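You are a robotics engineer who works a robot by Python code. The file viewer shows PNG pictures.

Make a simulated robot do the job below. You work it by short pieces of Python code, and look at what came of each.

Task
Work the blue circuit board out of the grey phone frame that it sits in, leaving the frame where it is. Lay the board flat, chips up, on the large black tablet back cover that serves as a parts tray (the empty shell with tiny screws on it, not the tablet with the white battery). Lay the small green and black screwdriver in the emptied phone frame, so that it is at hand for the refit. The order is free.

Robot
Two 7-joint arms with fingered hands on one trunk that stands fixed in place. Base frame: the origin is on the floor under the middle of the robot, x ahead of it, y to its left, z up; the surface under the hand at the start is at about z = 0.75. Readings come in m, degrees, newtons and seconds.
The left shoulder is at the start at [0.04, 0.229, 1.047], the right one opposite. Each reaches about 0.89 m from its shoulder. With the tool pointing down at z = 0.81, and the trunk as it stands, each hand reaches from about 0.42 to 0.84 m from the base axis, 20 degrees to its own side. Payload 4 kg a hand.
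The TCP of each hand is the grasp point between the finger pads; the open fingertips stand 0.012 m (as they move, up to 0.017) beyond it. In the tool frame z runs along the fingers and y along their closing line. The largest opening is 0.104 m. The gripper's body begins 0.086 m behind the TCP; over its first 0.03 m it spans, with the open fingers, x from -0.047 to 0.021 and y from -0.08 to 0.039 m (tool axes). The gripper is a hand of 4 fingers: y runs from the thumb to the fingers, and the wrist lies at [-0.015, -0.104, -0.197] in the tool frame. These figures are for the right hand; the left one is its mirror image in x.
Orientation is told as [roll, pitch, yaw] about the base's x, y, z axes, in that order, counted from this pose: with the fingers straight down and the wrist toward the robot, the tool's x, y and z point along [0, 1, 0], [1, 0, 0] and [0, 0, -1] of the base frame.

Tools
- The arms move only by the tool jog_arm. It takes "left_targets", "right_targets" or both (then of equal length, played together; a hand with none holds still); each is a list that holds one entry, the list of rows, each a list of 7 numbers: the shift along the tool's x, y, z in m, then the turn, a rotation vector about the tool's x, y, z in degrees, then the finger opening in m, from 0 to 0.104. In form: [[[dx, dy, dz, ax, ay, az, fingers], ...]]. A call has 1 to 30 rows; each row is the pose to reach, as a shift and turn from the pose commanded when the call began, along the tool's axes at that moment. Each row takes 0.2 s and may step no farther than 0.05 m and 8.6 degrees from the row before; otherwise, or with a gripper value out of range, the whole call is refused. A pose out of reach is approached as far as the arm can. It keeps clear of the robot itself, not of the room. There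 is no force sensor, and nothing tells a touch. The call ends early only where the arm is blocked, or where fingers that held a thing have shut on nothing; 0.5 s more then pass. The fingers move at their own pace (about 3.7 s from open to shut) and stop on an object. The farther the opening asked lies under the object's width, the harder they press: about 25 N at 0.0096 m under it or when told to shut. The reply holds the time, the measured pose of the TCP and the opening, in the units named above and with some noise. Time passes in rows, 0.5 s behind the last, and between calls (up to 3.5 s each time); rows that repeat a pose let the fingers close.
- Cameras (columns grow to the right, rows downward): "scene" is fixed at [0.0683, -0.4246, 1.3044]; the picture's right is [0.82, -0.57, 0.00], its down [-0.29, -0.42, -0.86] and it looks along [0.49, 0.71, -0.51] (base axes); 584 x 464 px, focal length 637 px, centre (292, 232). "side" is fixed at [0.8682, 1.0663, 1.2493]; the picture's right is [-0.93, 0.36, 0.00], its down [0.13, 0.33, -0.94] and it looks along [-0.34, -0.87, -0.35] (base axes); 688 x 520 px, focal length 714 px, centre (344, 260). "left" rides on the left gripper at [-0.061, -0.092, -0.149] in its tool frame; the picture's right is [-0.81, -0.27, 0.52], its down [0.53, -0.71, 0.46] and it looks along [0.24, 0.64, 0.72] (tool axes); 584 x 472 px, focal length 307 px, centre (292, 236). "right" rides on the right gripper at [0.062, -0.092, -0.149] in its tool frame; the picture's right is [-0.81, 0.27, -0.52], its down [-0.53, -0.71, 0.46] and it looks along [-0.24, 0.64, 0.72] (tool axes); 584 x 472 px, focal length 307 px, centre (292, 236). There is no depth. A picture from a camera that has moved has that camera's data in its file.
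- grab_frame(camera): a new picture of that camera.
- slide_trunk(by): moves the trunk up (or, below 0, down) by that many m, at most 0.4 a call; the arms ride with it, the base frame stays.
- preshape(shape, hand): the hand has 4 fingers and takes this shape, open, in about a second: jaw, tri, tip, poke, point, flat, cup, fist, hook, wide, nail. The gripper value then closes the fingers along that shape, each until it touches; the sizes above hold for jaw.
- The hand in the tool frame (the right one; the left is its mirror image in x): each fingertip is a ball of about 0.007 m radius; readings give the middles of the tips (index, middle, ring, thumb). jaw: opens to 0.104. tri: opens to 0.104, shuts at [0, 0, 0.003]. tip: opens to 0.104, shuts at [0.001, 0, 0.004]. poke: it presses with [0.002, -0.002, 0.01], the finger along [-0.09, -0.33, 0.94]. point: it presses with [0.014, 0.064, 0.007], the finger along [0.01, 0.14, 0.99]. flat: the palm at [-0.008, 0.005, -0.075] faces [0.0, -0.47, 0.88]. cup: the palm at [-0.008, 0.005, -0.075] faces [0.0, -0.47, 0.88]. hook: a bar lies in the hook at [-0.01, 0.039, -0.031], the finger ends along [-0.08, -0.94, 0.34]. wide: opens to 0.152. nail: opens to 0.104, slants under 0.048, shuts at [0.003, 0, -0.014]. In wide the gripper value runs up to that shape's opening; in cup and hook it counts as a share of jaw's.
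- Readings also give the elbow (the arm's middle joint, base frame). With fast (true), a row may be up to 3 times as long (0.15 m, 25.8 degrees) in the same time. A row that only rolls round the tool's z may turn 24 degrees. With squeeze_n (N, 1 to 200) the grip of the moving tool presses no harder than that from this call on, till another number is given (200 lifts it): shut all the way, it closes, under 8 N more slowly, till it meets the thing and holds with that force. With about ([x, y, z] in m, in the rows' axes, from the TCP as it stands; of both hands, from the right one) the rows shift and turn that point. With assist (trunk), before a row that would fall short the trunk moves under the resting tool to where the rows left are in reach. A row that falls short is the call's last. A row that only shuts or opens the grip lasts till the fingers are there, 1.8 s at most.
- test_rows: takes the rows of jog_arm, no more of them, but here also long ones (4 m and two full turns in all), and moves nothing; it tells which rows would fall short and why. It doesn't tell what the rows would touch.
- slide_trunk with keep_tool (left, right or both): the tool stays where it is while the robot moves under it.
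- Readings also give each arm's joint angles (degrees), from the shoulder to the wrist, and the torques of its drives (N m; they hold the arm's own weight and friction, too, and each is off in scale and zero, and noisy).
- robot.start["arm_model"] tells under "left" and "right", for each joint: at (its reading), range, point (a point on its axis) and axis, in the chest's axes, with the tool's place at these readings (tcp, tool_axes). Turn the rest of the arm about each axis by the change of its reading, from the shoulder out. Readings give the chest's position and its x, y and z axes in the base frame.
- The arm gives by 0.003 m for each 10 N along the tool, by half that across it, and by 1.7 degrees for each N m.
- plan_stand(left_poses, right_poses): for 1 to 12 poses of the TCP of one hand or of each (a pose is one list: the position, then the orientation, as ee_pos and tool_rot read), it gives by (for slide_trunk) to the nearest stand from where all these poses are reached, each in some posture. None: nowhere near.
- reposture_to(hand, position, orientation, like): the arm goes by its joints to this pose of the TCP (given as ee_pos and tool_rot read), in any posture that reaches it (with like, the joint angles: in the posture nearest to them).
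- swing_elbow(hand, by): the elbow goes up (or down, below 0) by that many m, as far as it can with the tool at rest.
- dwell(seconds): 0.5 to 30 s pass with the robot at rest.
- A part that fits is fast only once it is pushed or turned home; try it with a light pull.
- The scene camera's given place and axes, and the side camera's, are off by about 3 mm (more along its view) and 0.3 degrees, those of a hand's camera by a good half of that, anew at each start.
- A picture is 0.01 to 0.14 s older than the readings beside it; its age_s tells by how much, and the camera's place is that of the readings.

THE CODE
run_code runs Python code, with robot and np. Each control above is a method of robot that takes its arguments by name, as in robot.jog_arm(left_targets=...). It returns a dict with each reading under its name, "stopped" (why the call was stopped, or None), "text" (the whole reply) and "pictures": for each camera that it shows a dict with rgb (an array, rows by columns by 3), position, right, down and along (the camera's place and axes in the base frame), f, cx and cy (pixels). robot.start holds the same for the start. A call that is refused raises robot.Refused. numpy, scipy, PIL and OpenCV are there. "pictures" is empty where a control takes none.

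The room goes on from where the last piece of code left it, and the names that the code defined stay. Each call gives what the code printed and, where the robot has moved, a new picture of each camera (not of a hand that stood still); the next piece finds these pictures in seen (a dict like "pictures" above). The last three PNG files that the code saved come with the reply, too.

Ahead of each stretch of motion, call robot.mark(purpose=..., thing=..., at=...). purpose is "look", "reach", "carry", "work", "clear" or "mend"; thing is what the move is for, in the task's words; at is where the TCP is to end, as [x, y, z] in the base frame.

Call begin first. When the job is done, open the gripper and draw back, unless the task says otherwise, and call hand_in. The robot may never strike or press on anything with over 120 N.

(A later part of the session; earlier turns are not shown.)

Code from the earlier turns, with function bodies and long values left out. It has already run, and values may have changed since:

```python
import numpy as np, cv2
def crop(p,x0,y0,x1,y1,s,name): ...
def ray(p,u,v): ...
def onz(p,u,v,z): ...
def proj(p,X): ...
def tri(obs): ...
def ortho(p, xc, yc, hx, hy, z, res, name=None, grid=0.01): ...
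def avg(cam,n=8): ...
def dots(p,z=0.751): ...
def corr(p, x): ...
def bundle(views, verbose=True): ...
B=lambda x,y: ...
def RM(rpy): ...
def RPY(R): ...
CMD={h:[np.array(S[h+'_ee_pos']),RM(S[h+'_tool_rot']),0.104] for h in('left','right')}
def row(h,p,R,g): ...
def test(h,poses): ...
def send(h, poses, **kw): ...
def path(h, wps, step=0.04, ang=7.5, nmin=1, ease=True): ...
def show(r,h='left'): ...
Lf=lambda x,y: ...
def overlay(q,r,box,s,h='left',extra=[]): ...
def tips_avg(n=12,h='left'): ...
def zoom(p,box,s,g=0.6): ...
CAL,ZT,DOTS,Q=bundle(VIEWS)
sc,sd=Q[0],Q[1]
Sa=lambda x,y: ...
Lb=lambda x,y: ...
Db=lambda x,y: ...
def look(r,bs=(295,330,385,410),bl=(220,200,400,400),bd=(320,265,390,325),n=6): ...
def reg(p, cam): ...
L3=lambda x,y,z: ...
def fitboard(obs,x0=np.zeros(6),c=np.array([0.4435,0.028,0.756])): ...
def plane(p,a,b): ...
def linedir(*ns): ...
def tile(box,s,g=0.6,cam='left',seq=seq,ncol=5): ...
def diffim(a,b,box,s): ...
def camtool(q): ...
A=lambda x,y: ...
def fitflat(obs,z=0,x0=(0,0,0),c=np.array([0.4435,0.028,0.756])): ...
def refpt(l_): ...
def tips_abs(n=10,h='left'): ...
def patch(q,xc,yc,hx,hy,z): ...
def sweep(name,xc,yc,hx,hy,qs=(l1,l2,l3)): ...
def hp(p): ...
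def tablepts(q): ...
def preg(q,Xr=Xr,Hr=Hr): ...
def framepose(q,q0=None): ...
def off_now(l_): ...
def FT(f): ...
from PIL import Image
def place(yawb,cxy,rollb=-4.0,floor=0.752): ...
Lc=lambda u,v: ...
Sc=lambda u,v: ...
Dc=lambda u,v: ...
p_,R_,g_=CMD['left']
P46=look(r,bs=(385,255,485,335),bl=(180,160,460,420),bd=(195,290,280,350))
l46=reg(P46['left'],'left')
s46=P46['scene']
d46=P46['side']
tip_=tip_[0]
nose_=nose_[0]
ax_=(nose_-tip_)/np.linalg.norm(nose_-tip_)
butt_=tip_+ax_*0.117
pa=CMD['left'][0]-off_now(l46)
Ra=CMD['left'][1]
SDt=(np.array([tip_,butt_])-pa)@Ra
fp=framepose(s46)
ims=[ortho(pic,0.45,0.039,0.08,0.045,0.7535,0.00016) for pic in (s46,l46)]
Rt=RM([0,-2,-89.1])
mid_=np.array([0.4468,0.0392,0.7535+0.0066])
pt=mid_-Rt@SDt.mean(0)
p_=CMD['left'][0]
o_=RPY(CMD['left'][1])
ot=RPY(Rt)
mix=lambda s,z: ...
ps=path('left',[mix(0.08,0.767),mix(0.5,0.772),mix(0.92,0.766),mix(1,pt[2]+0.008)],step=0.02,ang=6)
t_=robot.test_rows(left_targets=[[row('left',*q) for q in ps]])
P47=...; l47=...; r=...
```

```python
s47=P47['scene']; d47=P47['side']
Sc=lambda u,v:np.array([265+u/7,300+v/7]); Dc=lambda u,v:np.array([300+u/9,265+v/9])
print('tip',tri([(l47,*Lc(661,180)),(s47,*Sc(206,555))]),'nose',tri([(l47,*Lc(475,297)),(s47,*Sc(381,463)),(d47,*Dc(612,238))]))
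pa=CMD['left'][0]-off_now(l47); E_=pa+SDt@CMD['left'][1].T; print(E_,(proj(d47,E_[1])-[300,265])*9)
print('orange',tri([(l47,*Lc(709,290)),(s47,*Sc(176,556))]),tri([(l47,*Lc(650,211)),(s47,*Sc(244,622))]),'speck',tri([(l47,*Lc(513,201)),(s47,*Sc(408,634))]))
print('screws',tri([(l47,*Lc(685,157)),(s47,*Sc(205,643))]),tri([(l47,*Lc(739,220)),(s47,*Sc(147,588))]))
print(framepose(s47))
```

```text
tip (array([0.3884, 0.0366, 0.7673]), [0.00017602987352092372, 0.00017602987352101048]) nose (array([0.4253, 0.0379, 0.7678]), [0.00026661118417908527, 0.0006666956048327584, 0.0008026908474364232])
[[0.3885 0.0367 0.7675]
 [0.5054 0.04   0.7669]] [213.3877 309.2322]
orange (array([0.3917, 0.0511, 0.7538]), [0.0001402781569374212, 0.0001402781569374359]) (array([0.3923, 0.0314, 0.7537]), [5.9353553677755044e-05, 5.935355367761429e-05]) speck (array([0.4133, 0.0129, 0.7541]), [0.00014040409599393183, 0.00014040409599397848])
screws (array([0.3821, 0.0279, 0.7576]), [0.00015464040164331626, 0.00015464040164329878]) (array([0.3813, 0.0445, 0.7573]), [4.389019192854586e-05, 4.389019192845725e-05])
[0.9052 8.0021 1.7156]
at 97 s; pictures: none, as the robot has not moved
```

```python
p_,R_,g_=CMD['left']
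r=send('left',[(p_+[0.0003*dz/0.0068,0.0005*dz/0.0068,-dz],R_,0.0) for dz in [0.002,0.0045,0.006,0.0068]]); show(r)
robot.mark(purpose='clear',thing='small green and black screwdriver',at=[0.46,0.037,0.785])
p_,R_,g_=CMD['left']
r=send('left',[(p_.copy(),R_,0.019)]); show(r)
P48=look(r,bs=(265,300,405,415),bl=(180,160,460,420),bd=(300,265,410,330))
l48=reg(P48['left'],'left'); print(off_now(l48)); print(framepose(P48['scene']))
```

```text
t 98.1 pos [0.4616 0.0368 0.7469] rot [0.1, -2.1, -88.9] gap 0.0091 cmd [0.4607 0.037  0.7479]
 tips tool [[-0.0037, 0.0113, -0.0142], [0.0083, -0.0031, -0.0571], [0.0251, -0.0053, -0.0642], [-0.0026, -0.0128, -0.0147]]
 tips base [[0.4581, 0.026, 0.7615], [0.4697, 0.0421, 0.8039], [0.4864, 0.0449, 0.8109], [0.4587, 0.0501, 0.7611]]
 q [41.3, 26.7, -42.7, 107.5, 72.4, -83.4, -32.6] tau [16.25, 1.63, 5.6, 4.16, 0.69, 0.69, 0.03] elbow [0.2671, 0.3666, 0.8246] chest [0.0145, 0.0004, 1.0466]
t 99.2 pos [0.4614 0.0364 0.7471] rot [0.1, -2.0, -89.0] gap 0.0207 cmd [0.4607 0.037  0.7479]
 tips tool [[-0.004, 0.0152, -0.0132], [0.0083, -0.0031, -0.0571], [0.0251, -0.0053, -0.0642], [-0.0029, -0.0187, -0.0156]]
 tips base [[0.4576, 0.0216, 0.7608], [0.4695, 0.0416, 0.8041], [0.4863, 0.0444, 0.8111], [0.4581, 0.0556, 0.762]]
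 q [41.4, 26.7, -42.8, 107.5, 72.4, -83.4, -32.5] tau [16.17, 1.7, 6.36, 3.18, 0.43, 0.3, 0.06] elbow [0.2671, 0.3666, 0.8246] chest [0.0144, 0.0002, 1.0466]
reg 9 [-0.0003  0.0003 -0.0003  0.0018 -0.0002  0.0005]
[-0.0001  0.0017  0.0003]
[0.8555 8.2398 1.803 ]
at 99 s; pictures: scene, left, side, a.png, b.png, c.png
```

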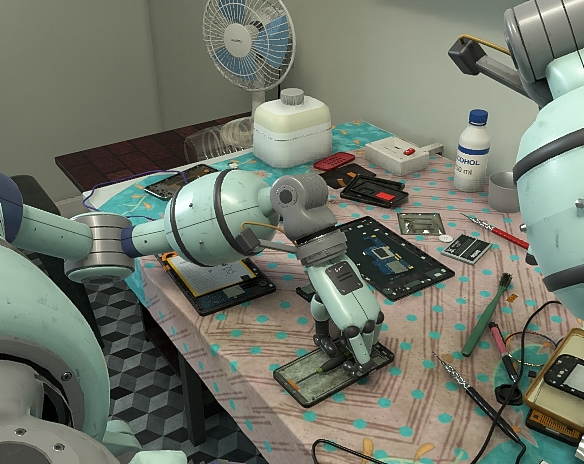

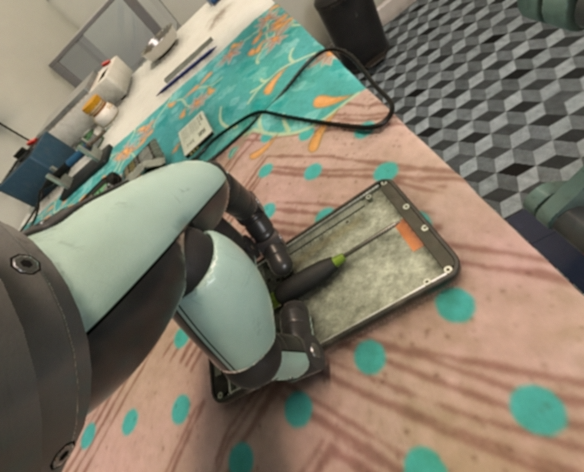

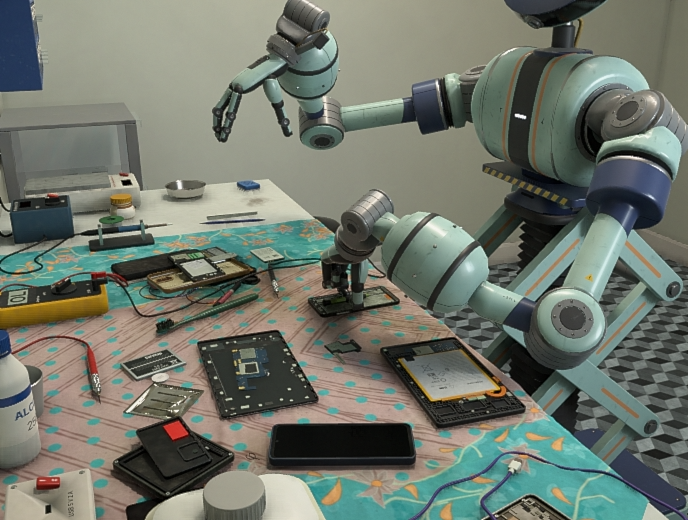

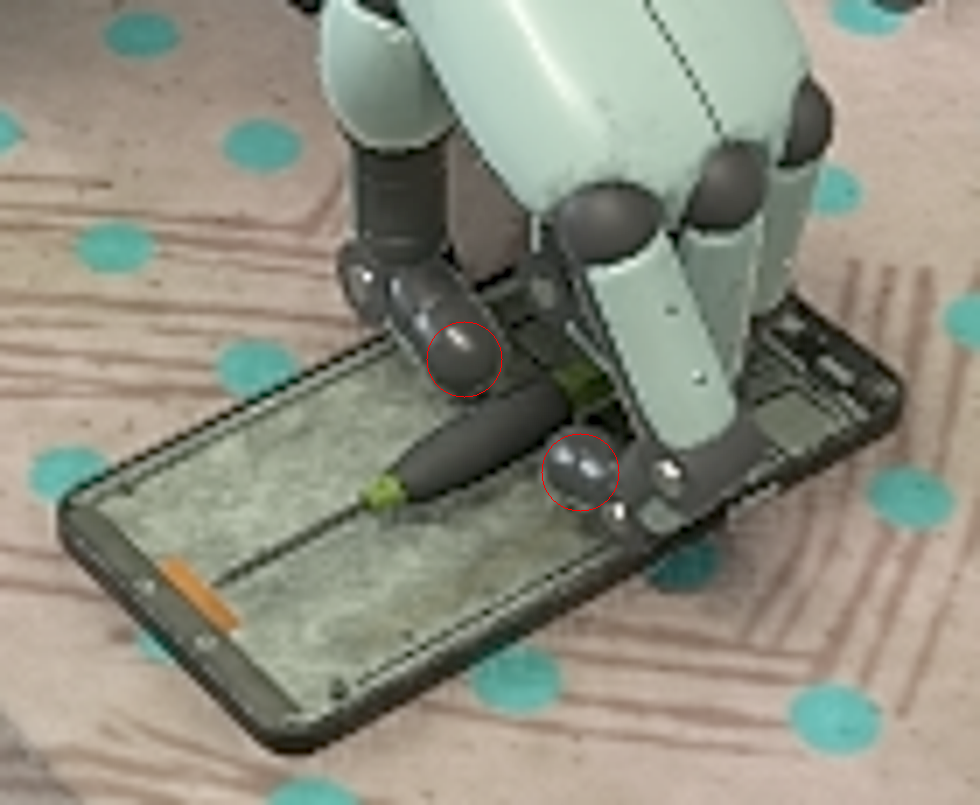

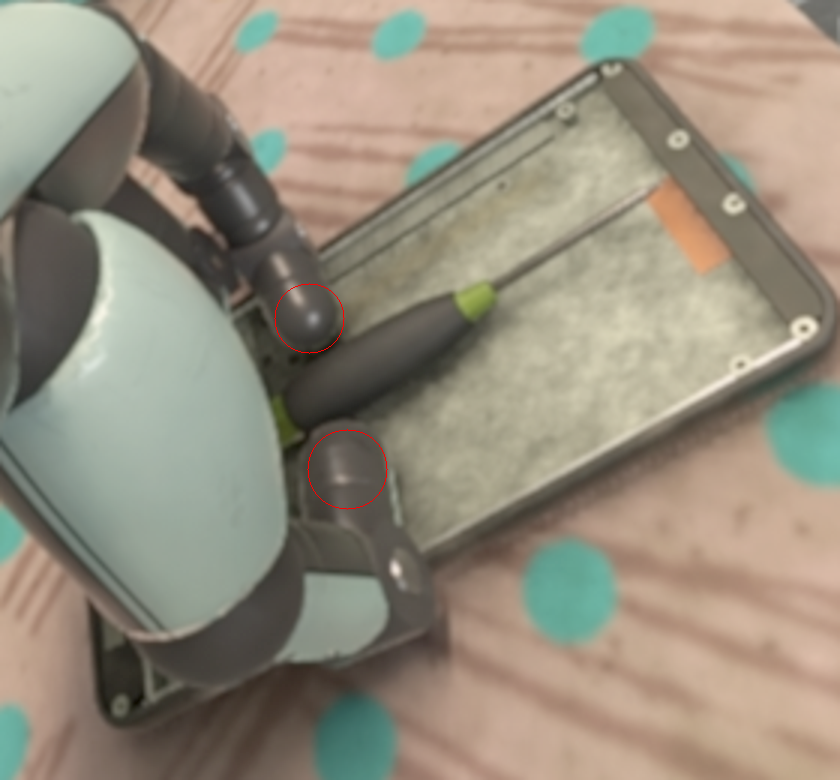

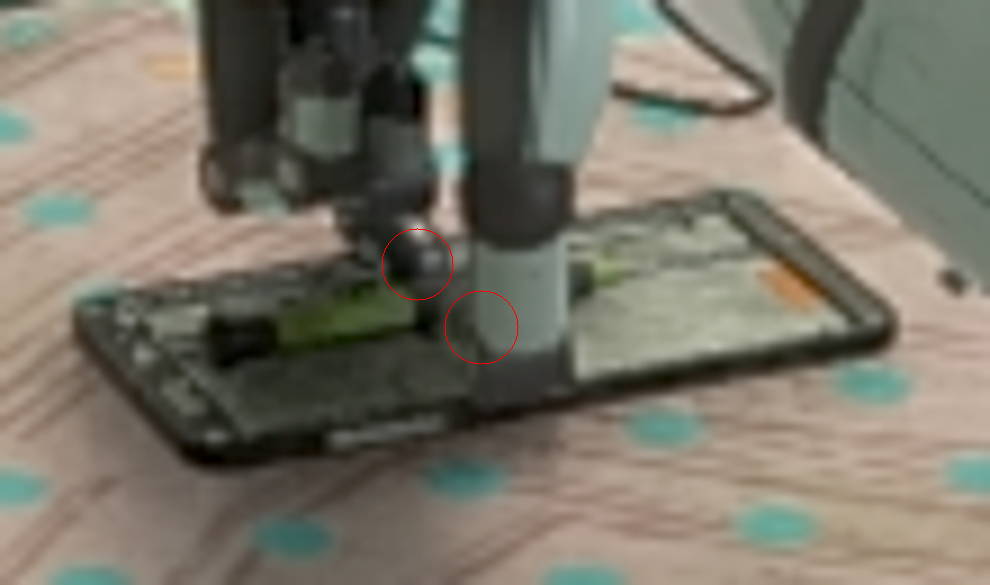

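```python
p_,R_,g_=CMD['left']; tgt=p_+[-0.0005,-0.0082,0]
robot.mark(purpose='mend',thing='grey phone frame',at=[float(v) for v in tgt])
r=send('left',path('left',[(tgt,RPY(R_)+[0,0,-1.7],0.019)],step=0.0018)); show(r)
P49=look(r,bs=(265,300,405,415),bl=(180,160,460,420),bd=(300,265,410,330))
l49=reg(P49['left'],'left'); print(off_now(l49)); print(framepose(P49['scene']))
```

```text
t 100.8 pos [0.4611 0.028  0.749 ] rot [0.1, -2.1, -90.6] gap 0.019 cmd [0.4602 0.0288 0.7479]
 tips tool [[-0.0035, 0.015, -0.0144], [0.0083, -0.0031, -0.0571], [0.0251, -0.0053, -0.0642], [-0.0035, -0.0194, -0.0144]]
 tips base [[0.4574, 0.0136, 0.7639], [0.4694, 0.0331, 0.806], [0.4862, 0.0354, 0.813], [0.4578, 0.048, 0.7627]]
 q [42.1, 25.6, -43.5, 106.6, 72.7, -83.8, -33.6] tau [15.97, 0.71, 5.91, 3.85, 0.66, 0.78, 0.11] elbow [0.2702, 0.3594, 0.8244] chest [0.0146, 0.0004, 1.0466]
reg 10 [ 0.0009 -0.0001 -0.      0.0004  0.0011  0.0006]
[-0.0006  0.0008  0.0001]
[0.7161 8.1521 1.9119]
at 101 s; pictures: scene, left, side, a.png, b.png, c.png
```

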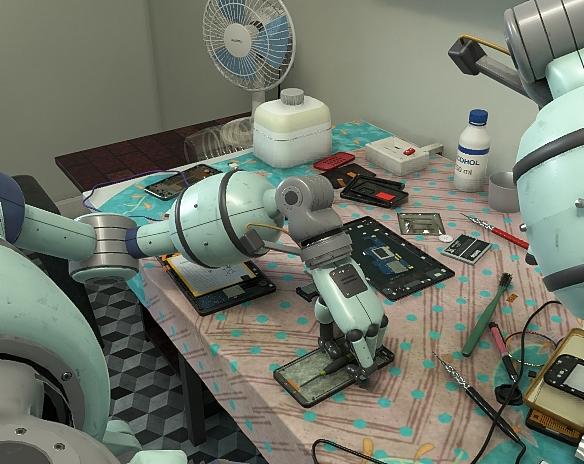

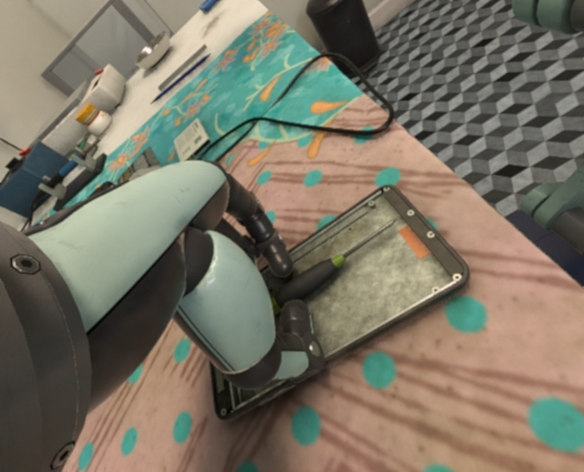

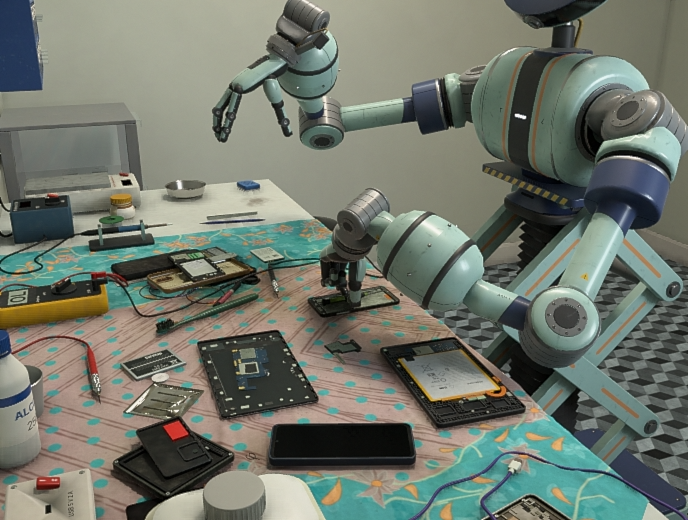

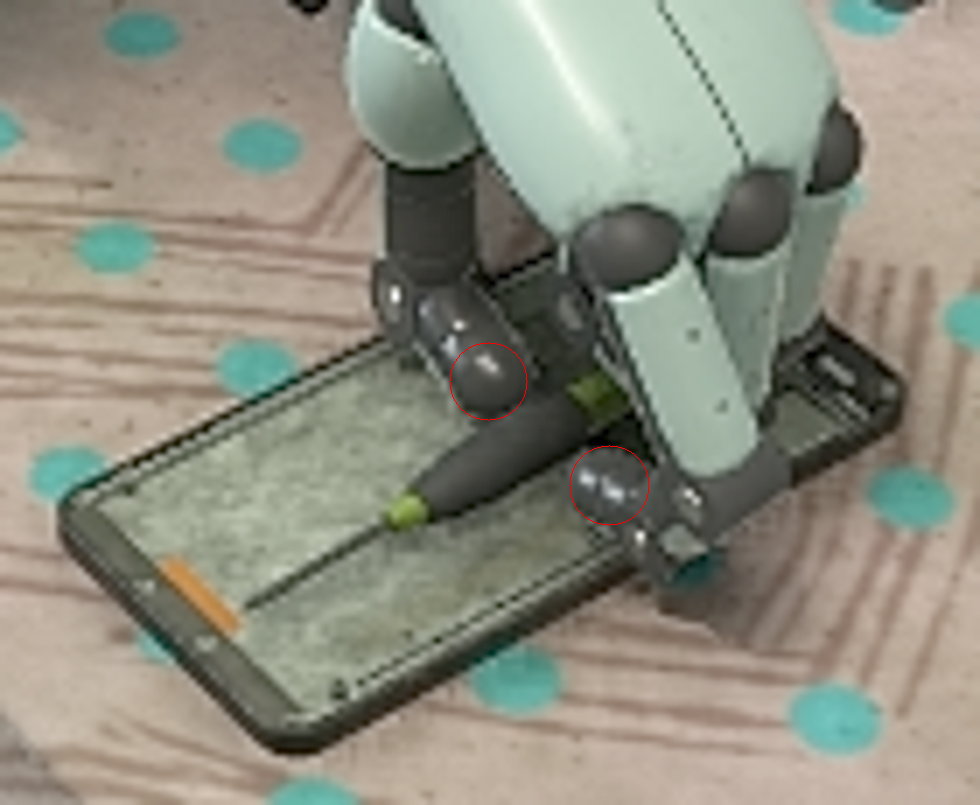

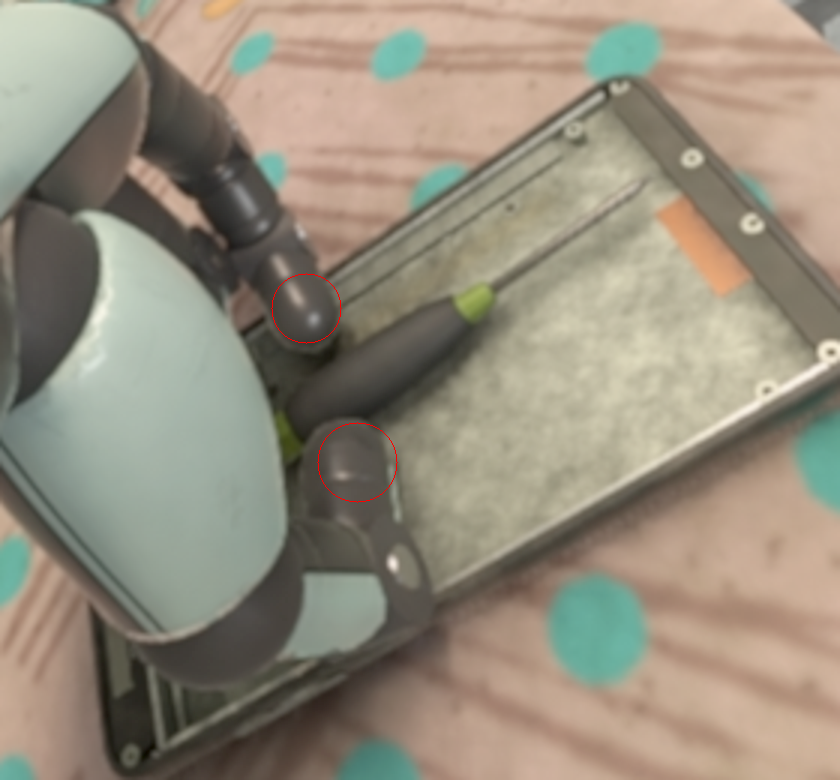

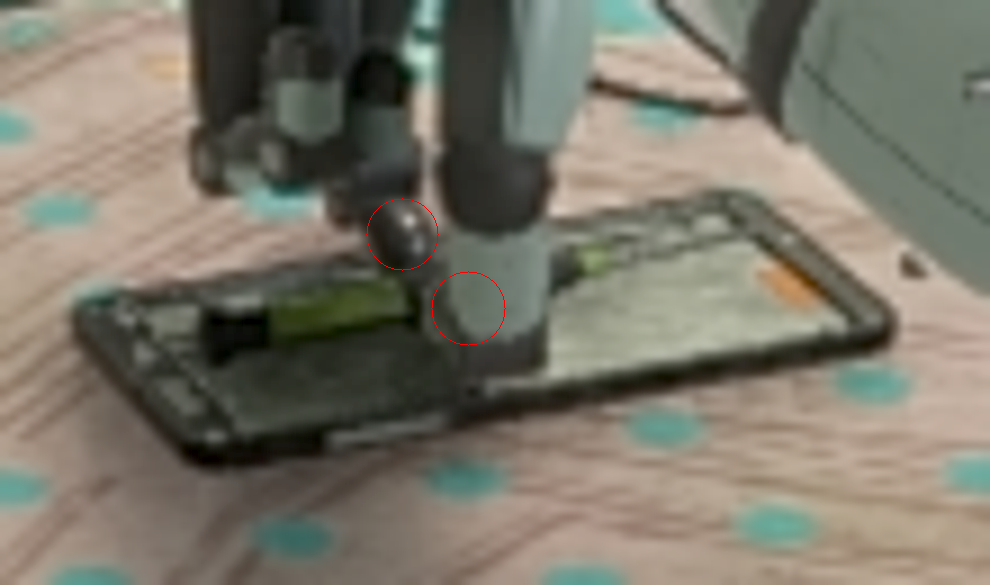

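```python
robot.mark(purpose='mend',thing='grey phone frame',at=[0.462,0.0135,0.7638])
p_,R_,g_=CMD['left']; R2=RM([0,-2,-90.6])
zs=[0.7505,0.756,0.763,0.770,0.776,0.780,0.782,0.783,0.783,0.782,0.781,0.779,0.777,0.774,0.771,0.768,0.7655,0.7638]
ps=[]
for i,z_ in enumerate(zs):
    s_=np.clip((i-2)/10,0,1)
    ps.append((np.r_[p_[:2]+(np.array([0.462,0.0268])-p_[:2])*s_,z_],R2,0.019 if i<2 else 0.104))
r=send('left',ps,squeeze_n=200); show(r)
P50=look(r,bs=(265,300,405,415),bl=(180,160,480,460),bd=(300,265,410,330))
l50=reg(P50['left'],'left'); print(off_now(l50)); print(framepose(P50['scene'])); print(tips_abs(6))
```

```text
t 104.7 pos [0.4625 0.0271 0.7637] rot [0.2, -2.1, -90.6] gap 0.0974 cmd [0.462  0.0268 0.7638]
 tips tool [[0.0, 0.0568, 0.0028], [0.0084, -0.0029, -0.0465], [0.0247, -0.0072, -0.0557], [0.0, -0.0588, 0.0007]]
 tips base [[0.4619, -0.0298, 0.763], [0.4708, 0.0316, 0.8101], [0.4871, 0.0361, 0.8192], [0.4631, 0.0858, 0.7608]]
 q [43.8, 25.1, -43.1, 106.8, 73.6, -85.0, -32.2] tau [16.75, 0.86, 6.62, 3.01, 0.69, 0.87, 0.06] elbow [0.2798, 0.3554, 0.8324] chest [0.0146, 0.0004, 1.0466]
reg 9 [ 0.0003 -0.     -0.0002  0.002   0.0009  0.0031]
[-0.0007  0.0009  0.0006]
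[0.7556 7.8725 1.5302]
[[ 0.462  -0.0313  0.7623]
 [ 0.4703  0.0304  0.8101]
 [ 0.4873  0.0346  0.8189]
 [ 0.463   0.0847  0.76  ]]
at 106 s; pictures: scene, left, side, a.png, b.png, c.png
```

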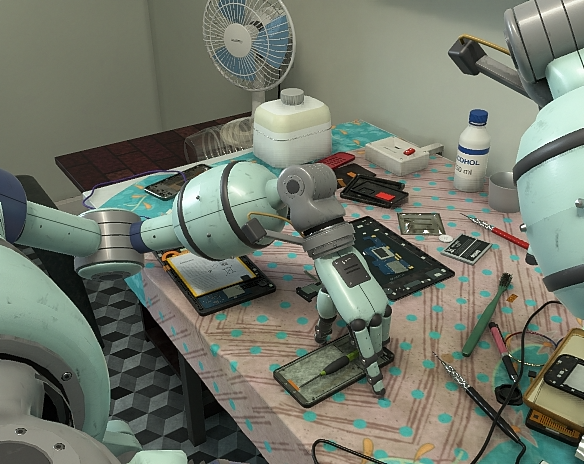

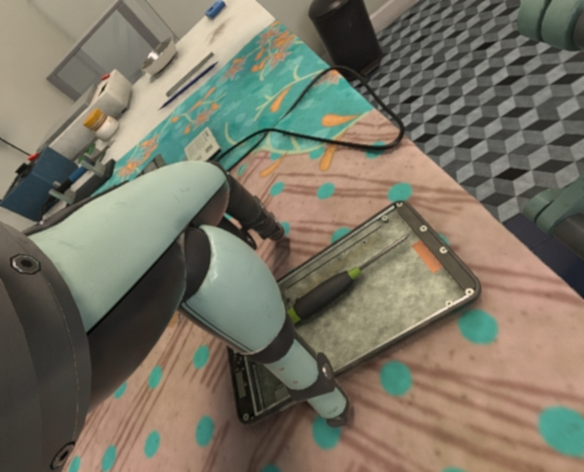

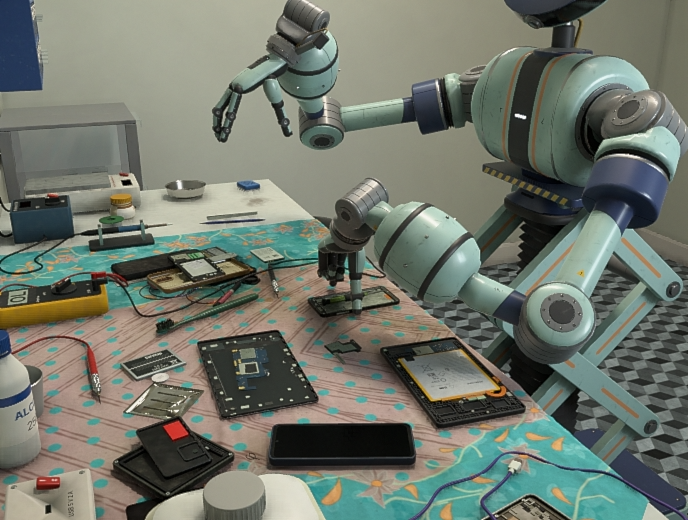

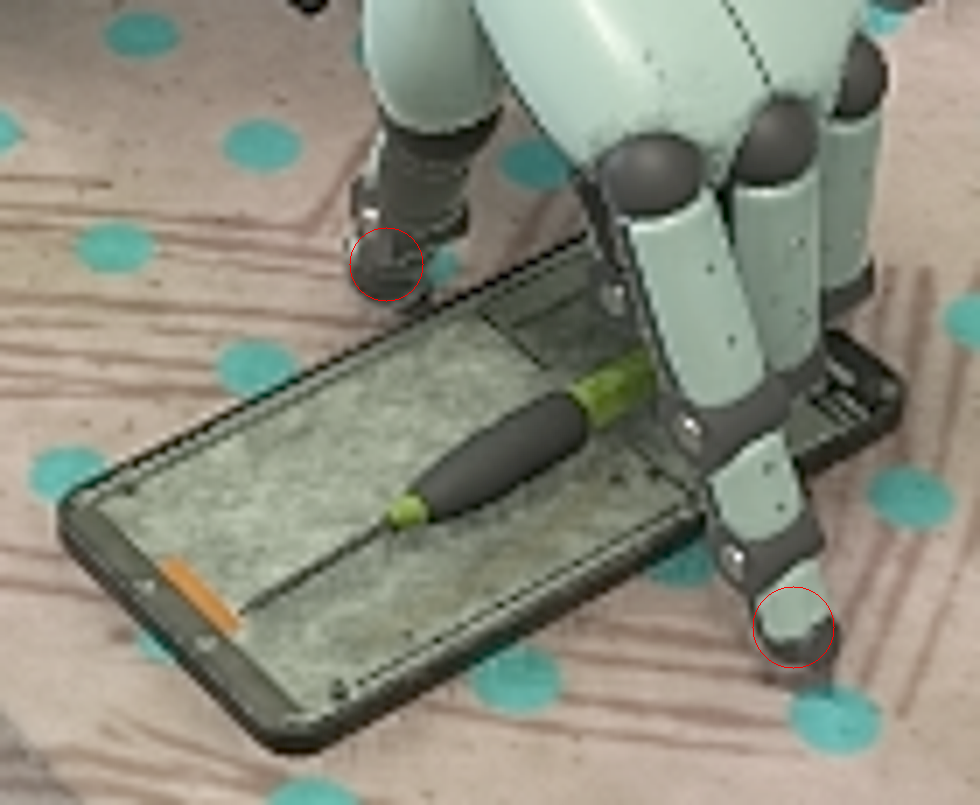

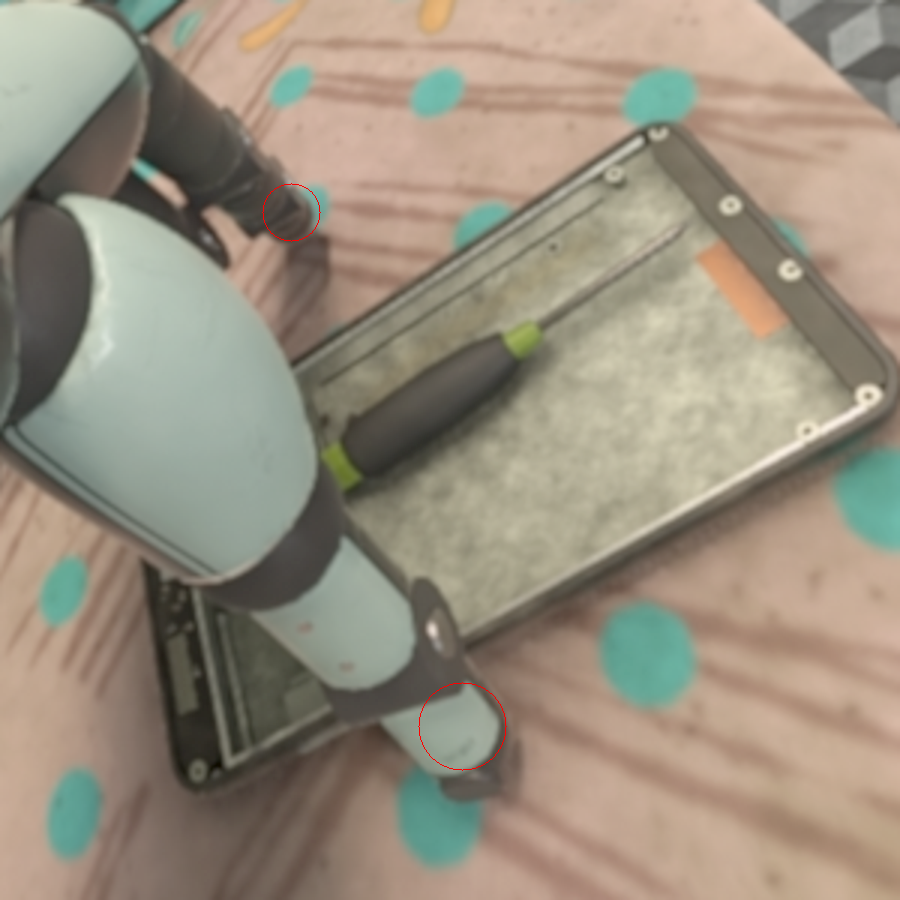

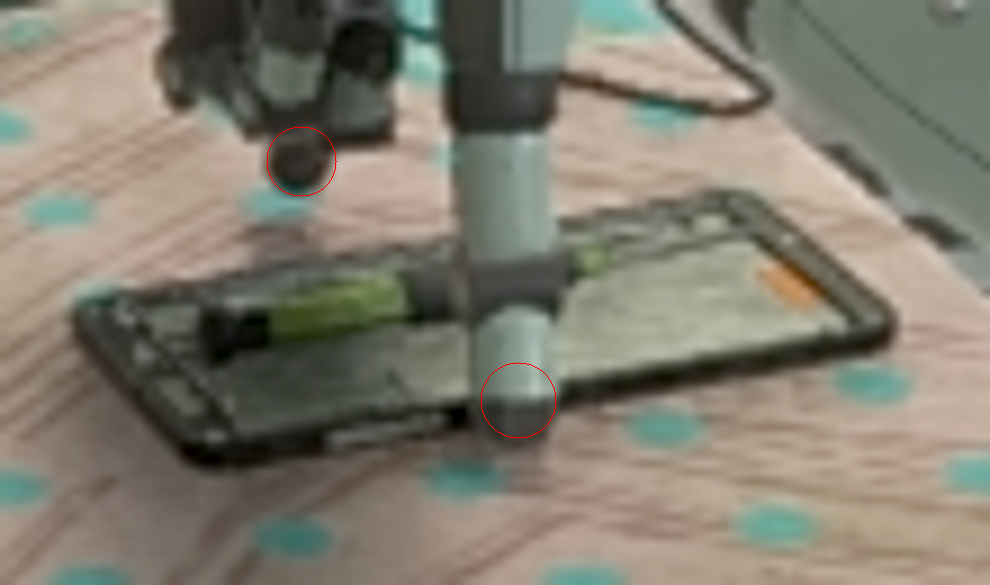

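```python
p_,R_,g_=CMD['left']; tgt=p_+[0,-0.0100,0]
robot.mark(purpose='mend',thing='grey phone frame',at=[float(v) for v in tgt])
r=send('left',path('left',[(tgt,RPY(R_),0.104)],step=0.0018)); show(r)
P51=look(r,bs=(265,300,405,415),bl=(180,160,480,460),bd=(300,265,410,330))
l51=reg(P51['left'],'left'); print(off_now(l51)); print(framepose(P51['scene']))
```

```text
t 108.2 pos [0.4635 0.0161 0.7636] rot [0.2, -2.1, -90.6] gap 0.098 cmd [0.462  0.0168 0.7638]
 tips tool [[0.0, 0.057, 0.0024], [0.0084, -0.0029, -0.0465], [0.0247, -0.0072, -0.0557], [0.0, -0.0602, 0.0015]]
 tips base [[0.4629, -0.0409, 0.7633], [0.4718, 0.0206, 0.81], [0.4881, 0.0251, 0.8191], [0.4641, 0.0762, 0.7599]]
 q [44.3, 23.8, -44.0, 106.3, 72.7, -84.8, -31.4] tau [17.21, 0.22, 6.97, 3.47, 0.75, 0.77, 0.08] elbow [0.2809, 0.3488, 0.8352] chest [0.0146, 0.0004, 1.0466]
reg 9 [ 0.0011 -0.0005 -0.0004 -0.0003  0.0023  0.0003]
[-0.0007  0.0014  0.0006]
[0.3518 3.3054 2.0834]
at 108 s; pictures: scene, left, side, a.png, b.png, c.png
```

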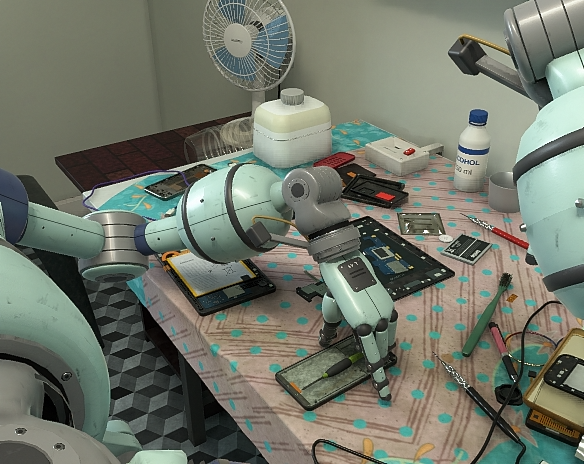

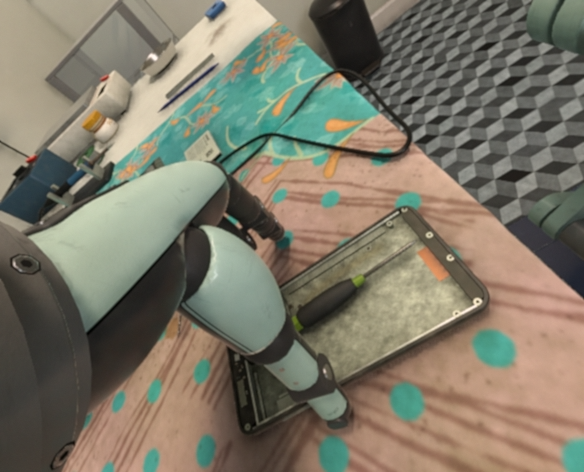

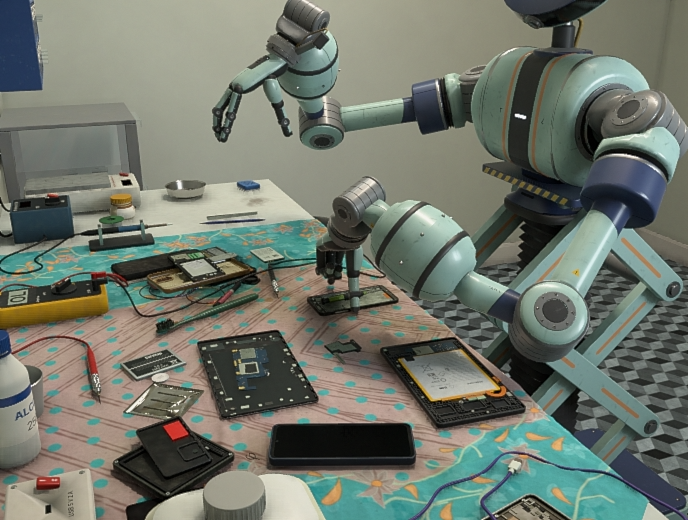

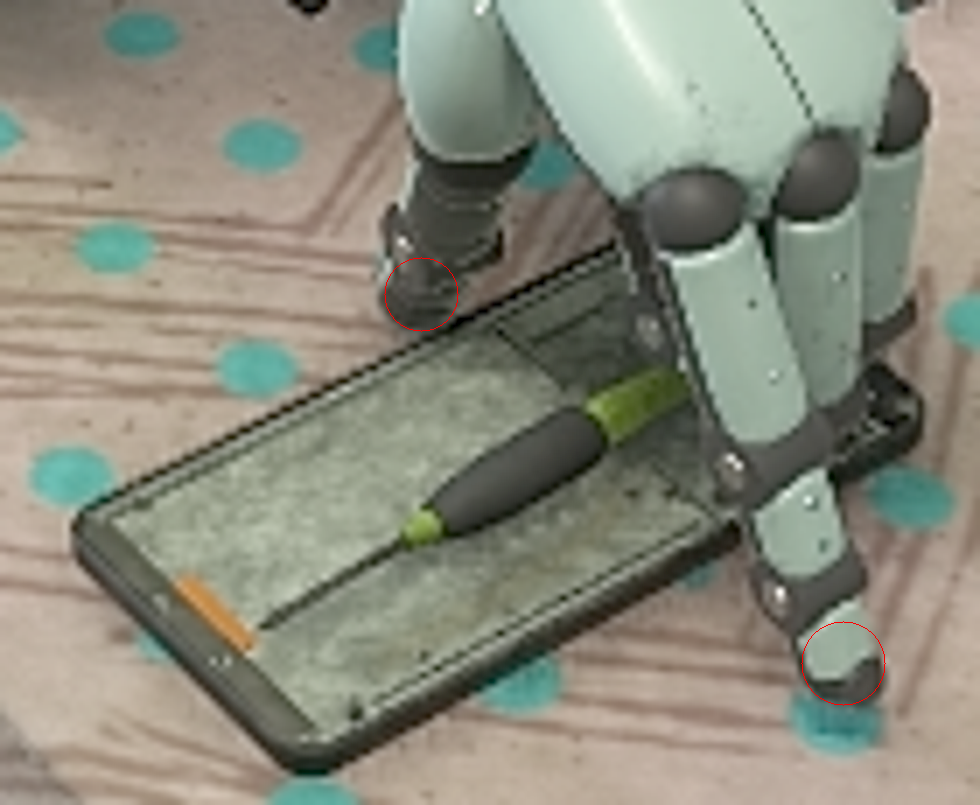

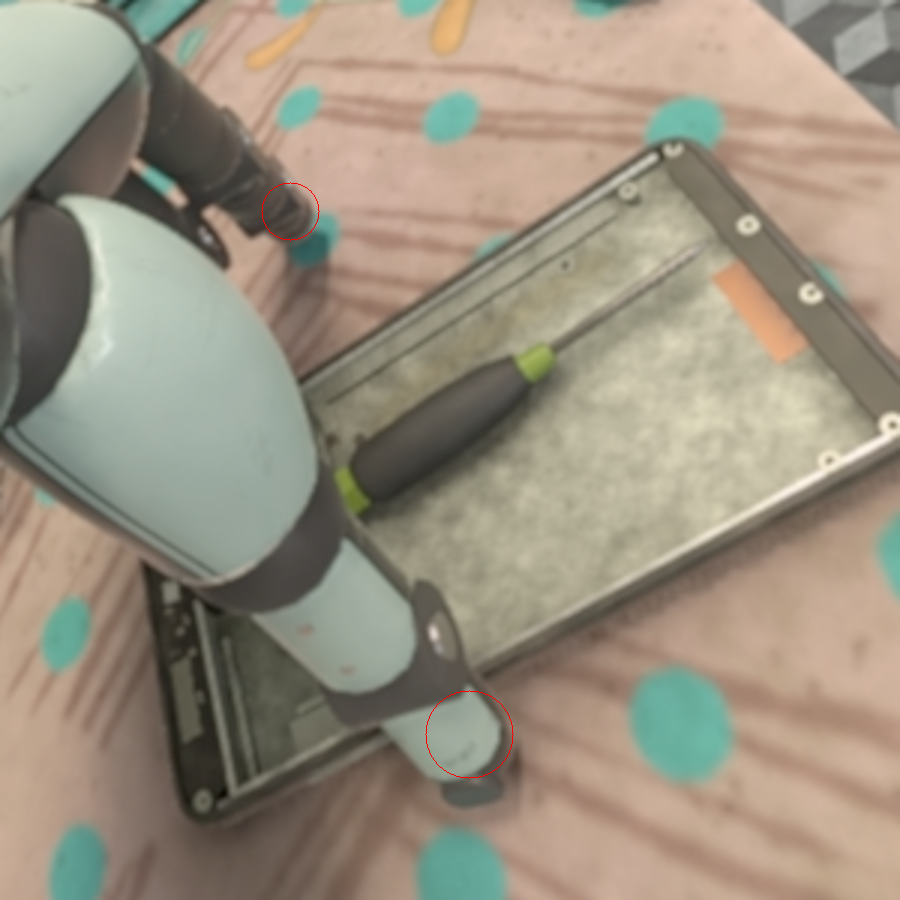

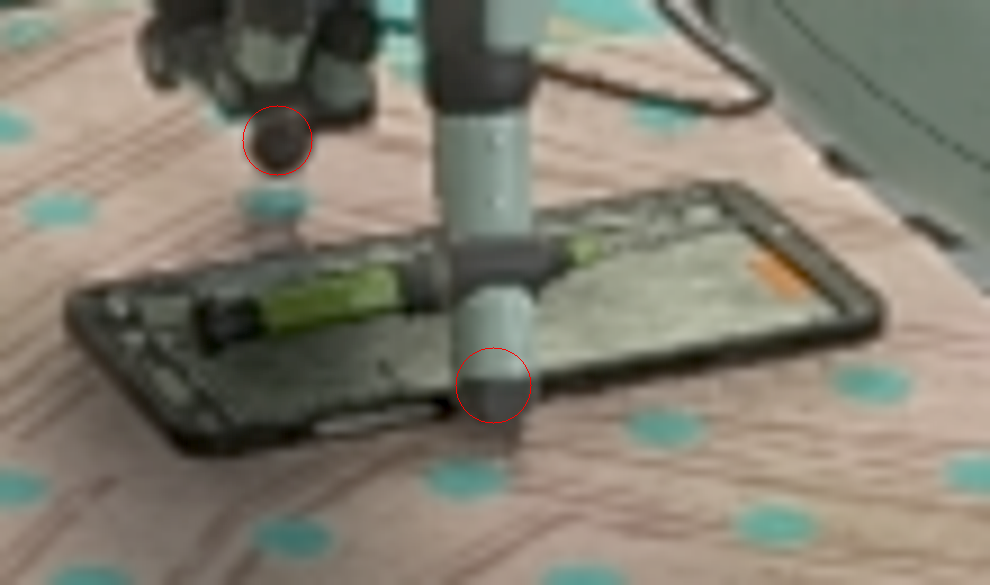

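```python
p_,R_,g_=CMD['left']; tgt=p_+[0,-0.0033,0]
robot.mark(purpose='mend',thing='grey phone frame',at=[float(v) for v in tgt])
r=send('left',path('left',[(tgt,RPY(R_),0.104)],step=0.0017))
robot.mark(purpose='clear',thing='grey phone frame',at=[0.49,0.17,0.93])
ps=path('left',[(tgt+[0,0.004,0.006],RPY(R_),0.104),(tgt+[0,0.012,0.04],[0,-1,-88],0.104),([0.49,0.17,0.93],[0,0,-50],0.104)],step=0.03,ang=7)
t_=robot.test_rows(left_targets=[[row('left',*q) for q in ps]]); print(len(ps),t_['text'][:200])
if t_['text'].startswith('every row'):
    r=send('left',ps); show(r)
s52=corr(avg('scene',8),CAL['scene']); d52=corr(avg('side',8),CAL['side']); l52=reg(corr(avg('left',6),CAL['left']),'left')
print(framepose(s52))
Image.fromarray(zoom(s52,(260,200,470,420),5,0.8)).save('a.png')
Image.fromarray(zoom(d52,(185,270,415,425),5,0.8)).save('b.png')
df=lambda A,B:np.clip(np.abs(cv2.GaussianBlur(A['rgb'].astype(float),(0,0),0.8)-cv2.GaussianBlur(B['rgb'].astype(float),(0,0),0.8))*4,0,255).astype(np.uint8)
Image.fromarray(np.hstack([df(s52,sc),df(d52,sd)[56:]])).save('c.png')
```

```text
10 every row is in reach
left fingertips at the last pose, as now bent (base frame): [[0.526, 0.126, 0.927], [0.494, 0.177, 0.976], [0.504, 0.191, 0.985], [0.451, 0.215, 0.928]]
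t 111.5 pos [0.4883 0.1691 0.9302] rot [0.2, -0.1, -49.9] gap 0.1023 cmd [0.49 0.17 0.93]
 tips tool [[0.0, 0.057, 0.0024], [0.0084, -0.0029, -0.0465], [0.0253, -0.0066, -0.0553], [0.0, -0.0593, 0.0014]]
 tips base [[0.525, 0.1255, 0.9279], [0.4927, 0.1767, 0.9767], [0.5032, 0.1904, 0.9856], [0.4501, 0.2145, 0.9287]]
 q [55.1, 40.4, -27.1, 118.9, 74.4, -97.5, 6.8] tau [17.35, 2.65, 6.48, 1.1, 0.2, 0.74, 0.16] elbow [0.2792, 0.4405, 0.9164] chest [0.0146, 0.0005, 1.0466]
reg 33 [-0.0005  0.0001 -0.0001 -0.0002  0.0014  0.0021]
[-0.1016 -0.9171  1.2634]
at 111 s; pictures: scene, left, side, a.png, b.png, c.png
```

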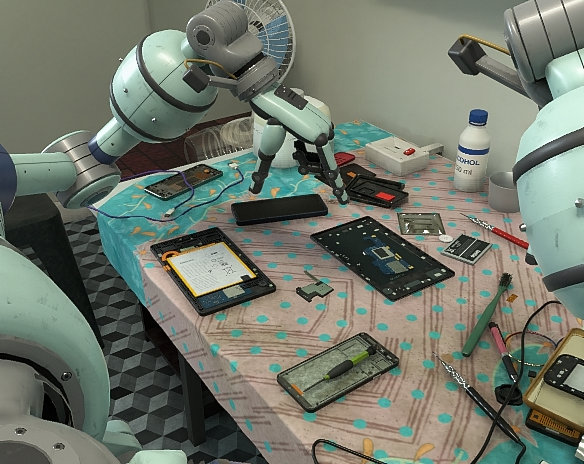

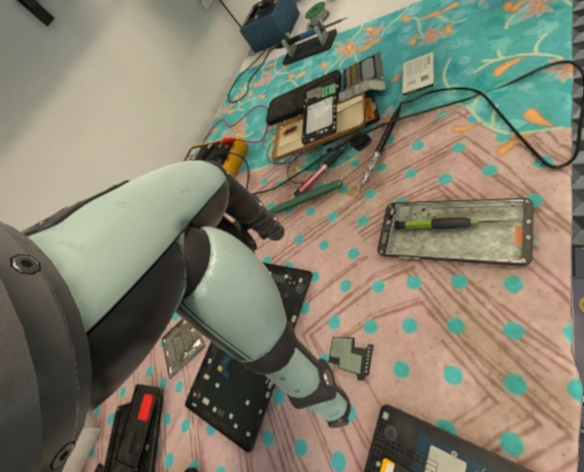

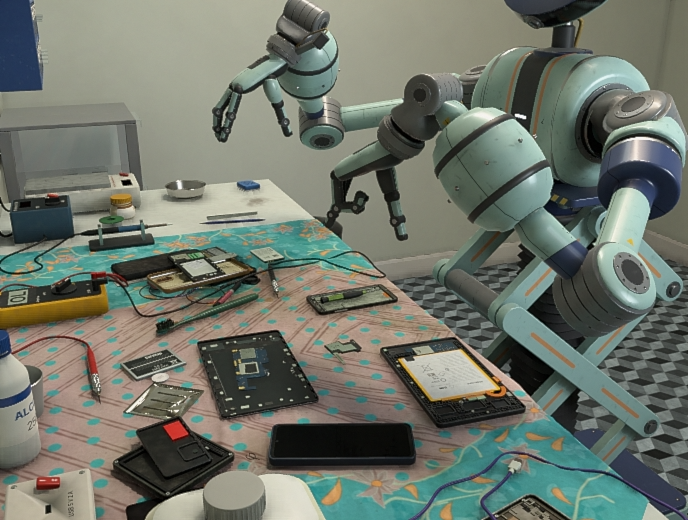

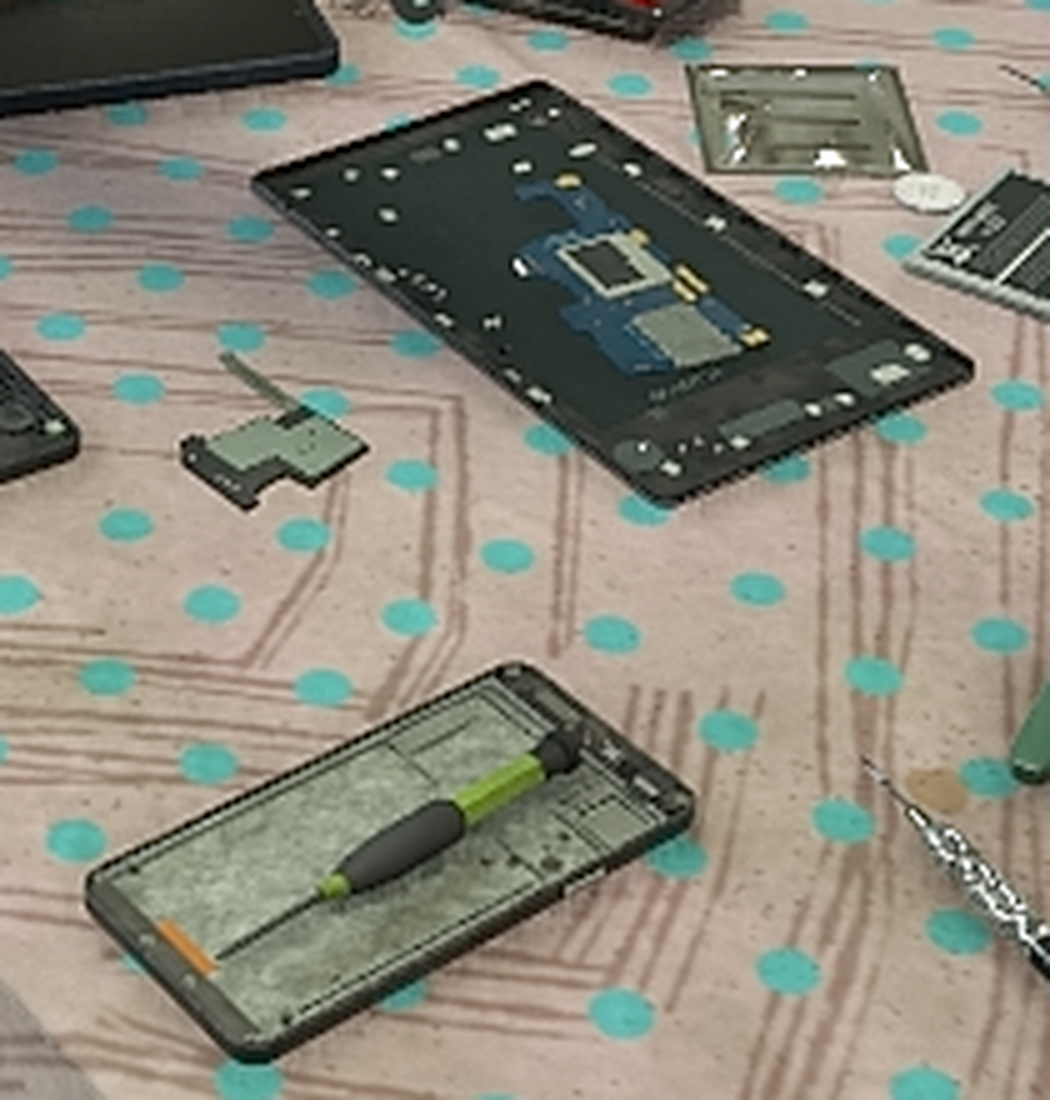

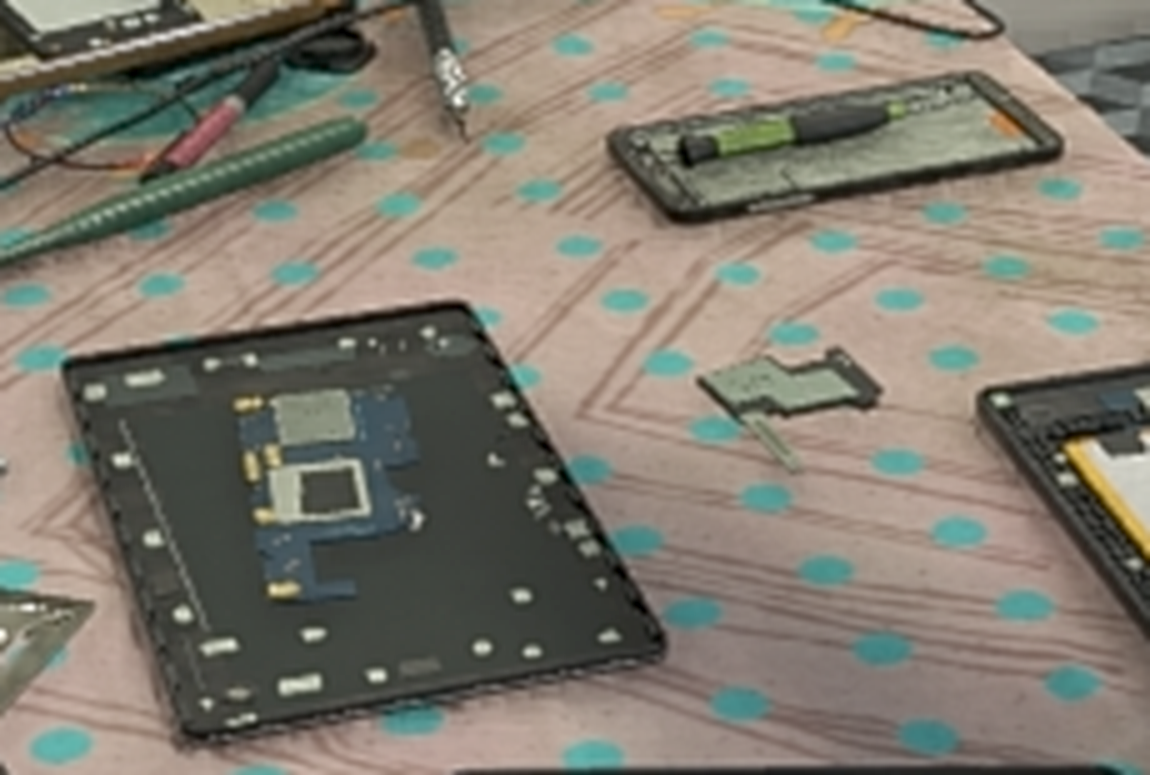

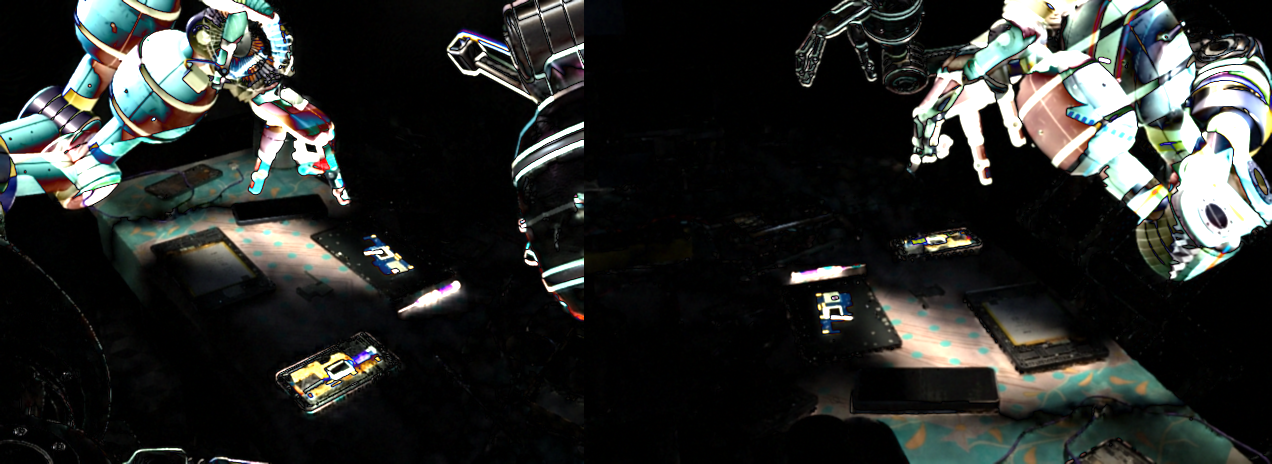

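```python
Sc=lambda u,v:np.array([260+u/5,200+v/5]); Dc=lambda u,v:np.array([185+u/5,270+v/5])
print('nose',tri([(s52,*Sc(334,888)),(d52,*Dc(896,110))]))
print('green',tri([(s52,*Sc(499,787)),(d52,*Dc(756,137))]))
print('cap',tri([(s52,*Sc(560,751)),(d52,*Dc(697,150))]))
ortho(l52,0.45,0.031,0.085,0.05,0.759,0.0002,'a.png')
```

```text
nose (array([0.4253, 0.0226, 0.7608]), [0.00042968040976372983, 0.0004296804097638233])
green (array([0.4796, 0.0272, 0.7614]), [0.0012415875491823196, 0.0012415875491822103])
cap (array([0.5015, 0.0291, 0.761 ]), [0.0011324077633258886, 0.0011324077633261469])
at 111 s; pictures: a.png
```

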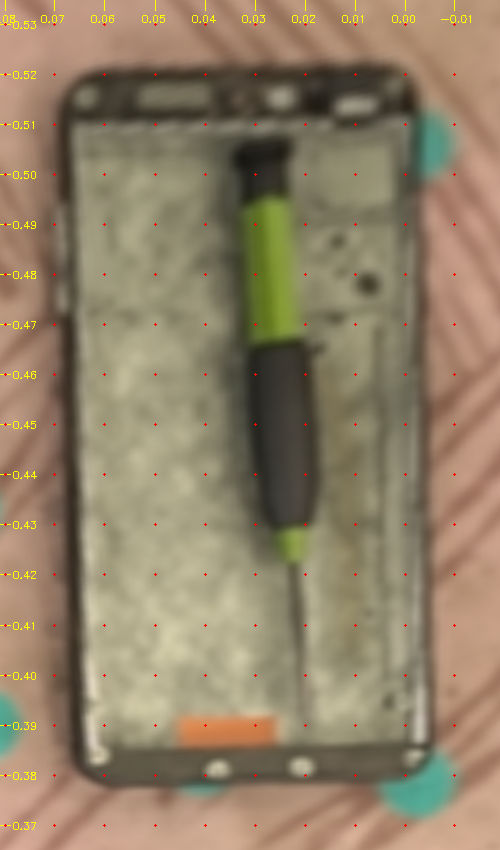

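Request:
hand_in()

```text
Handed in.
```

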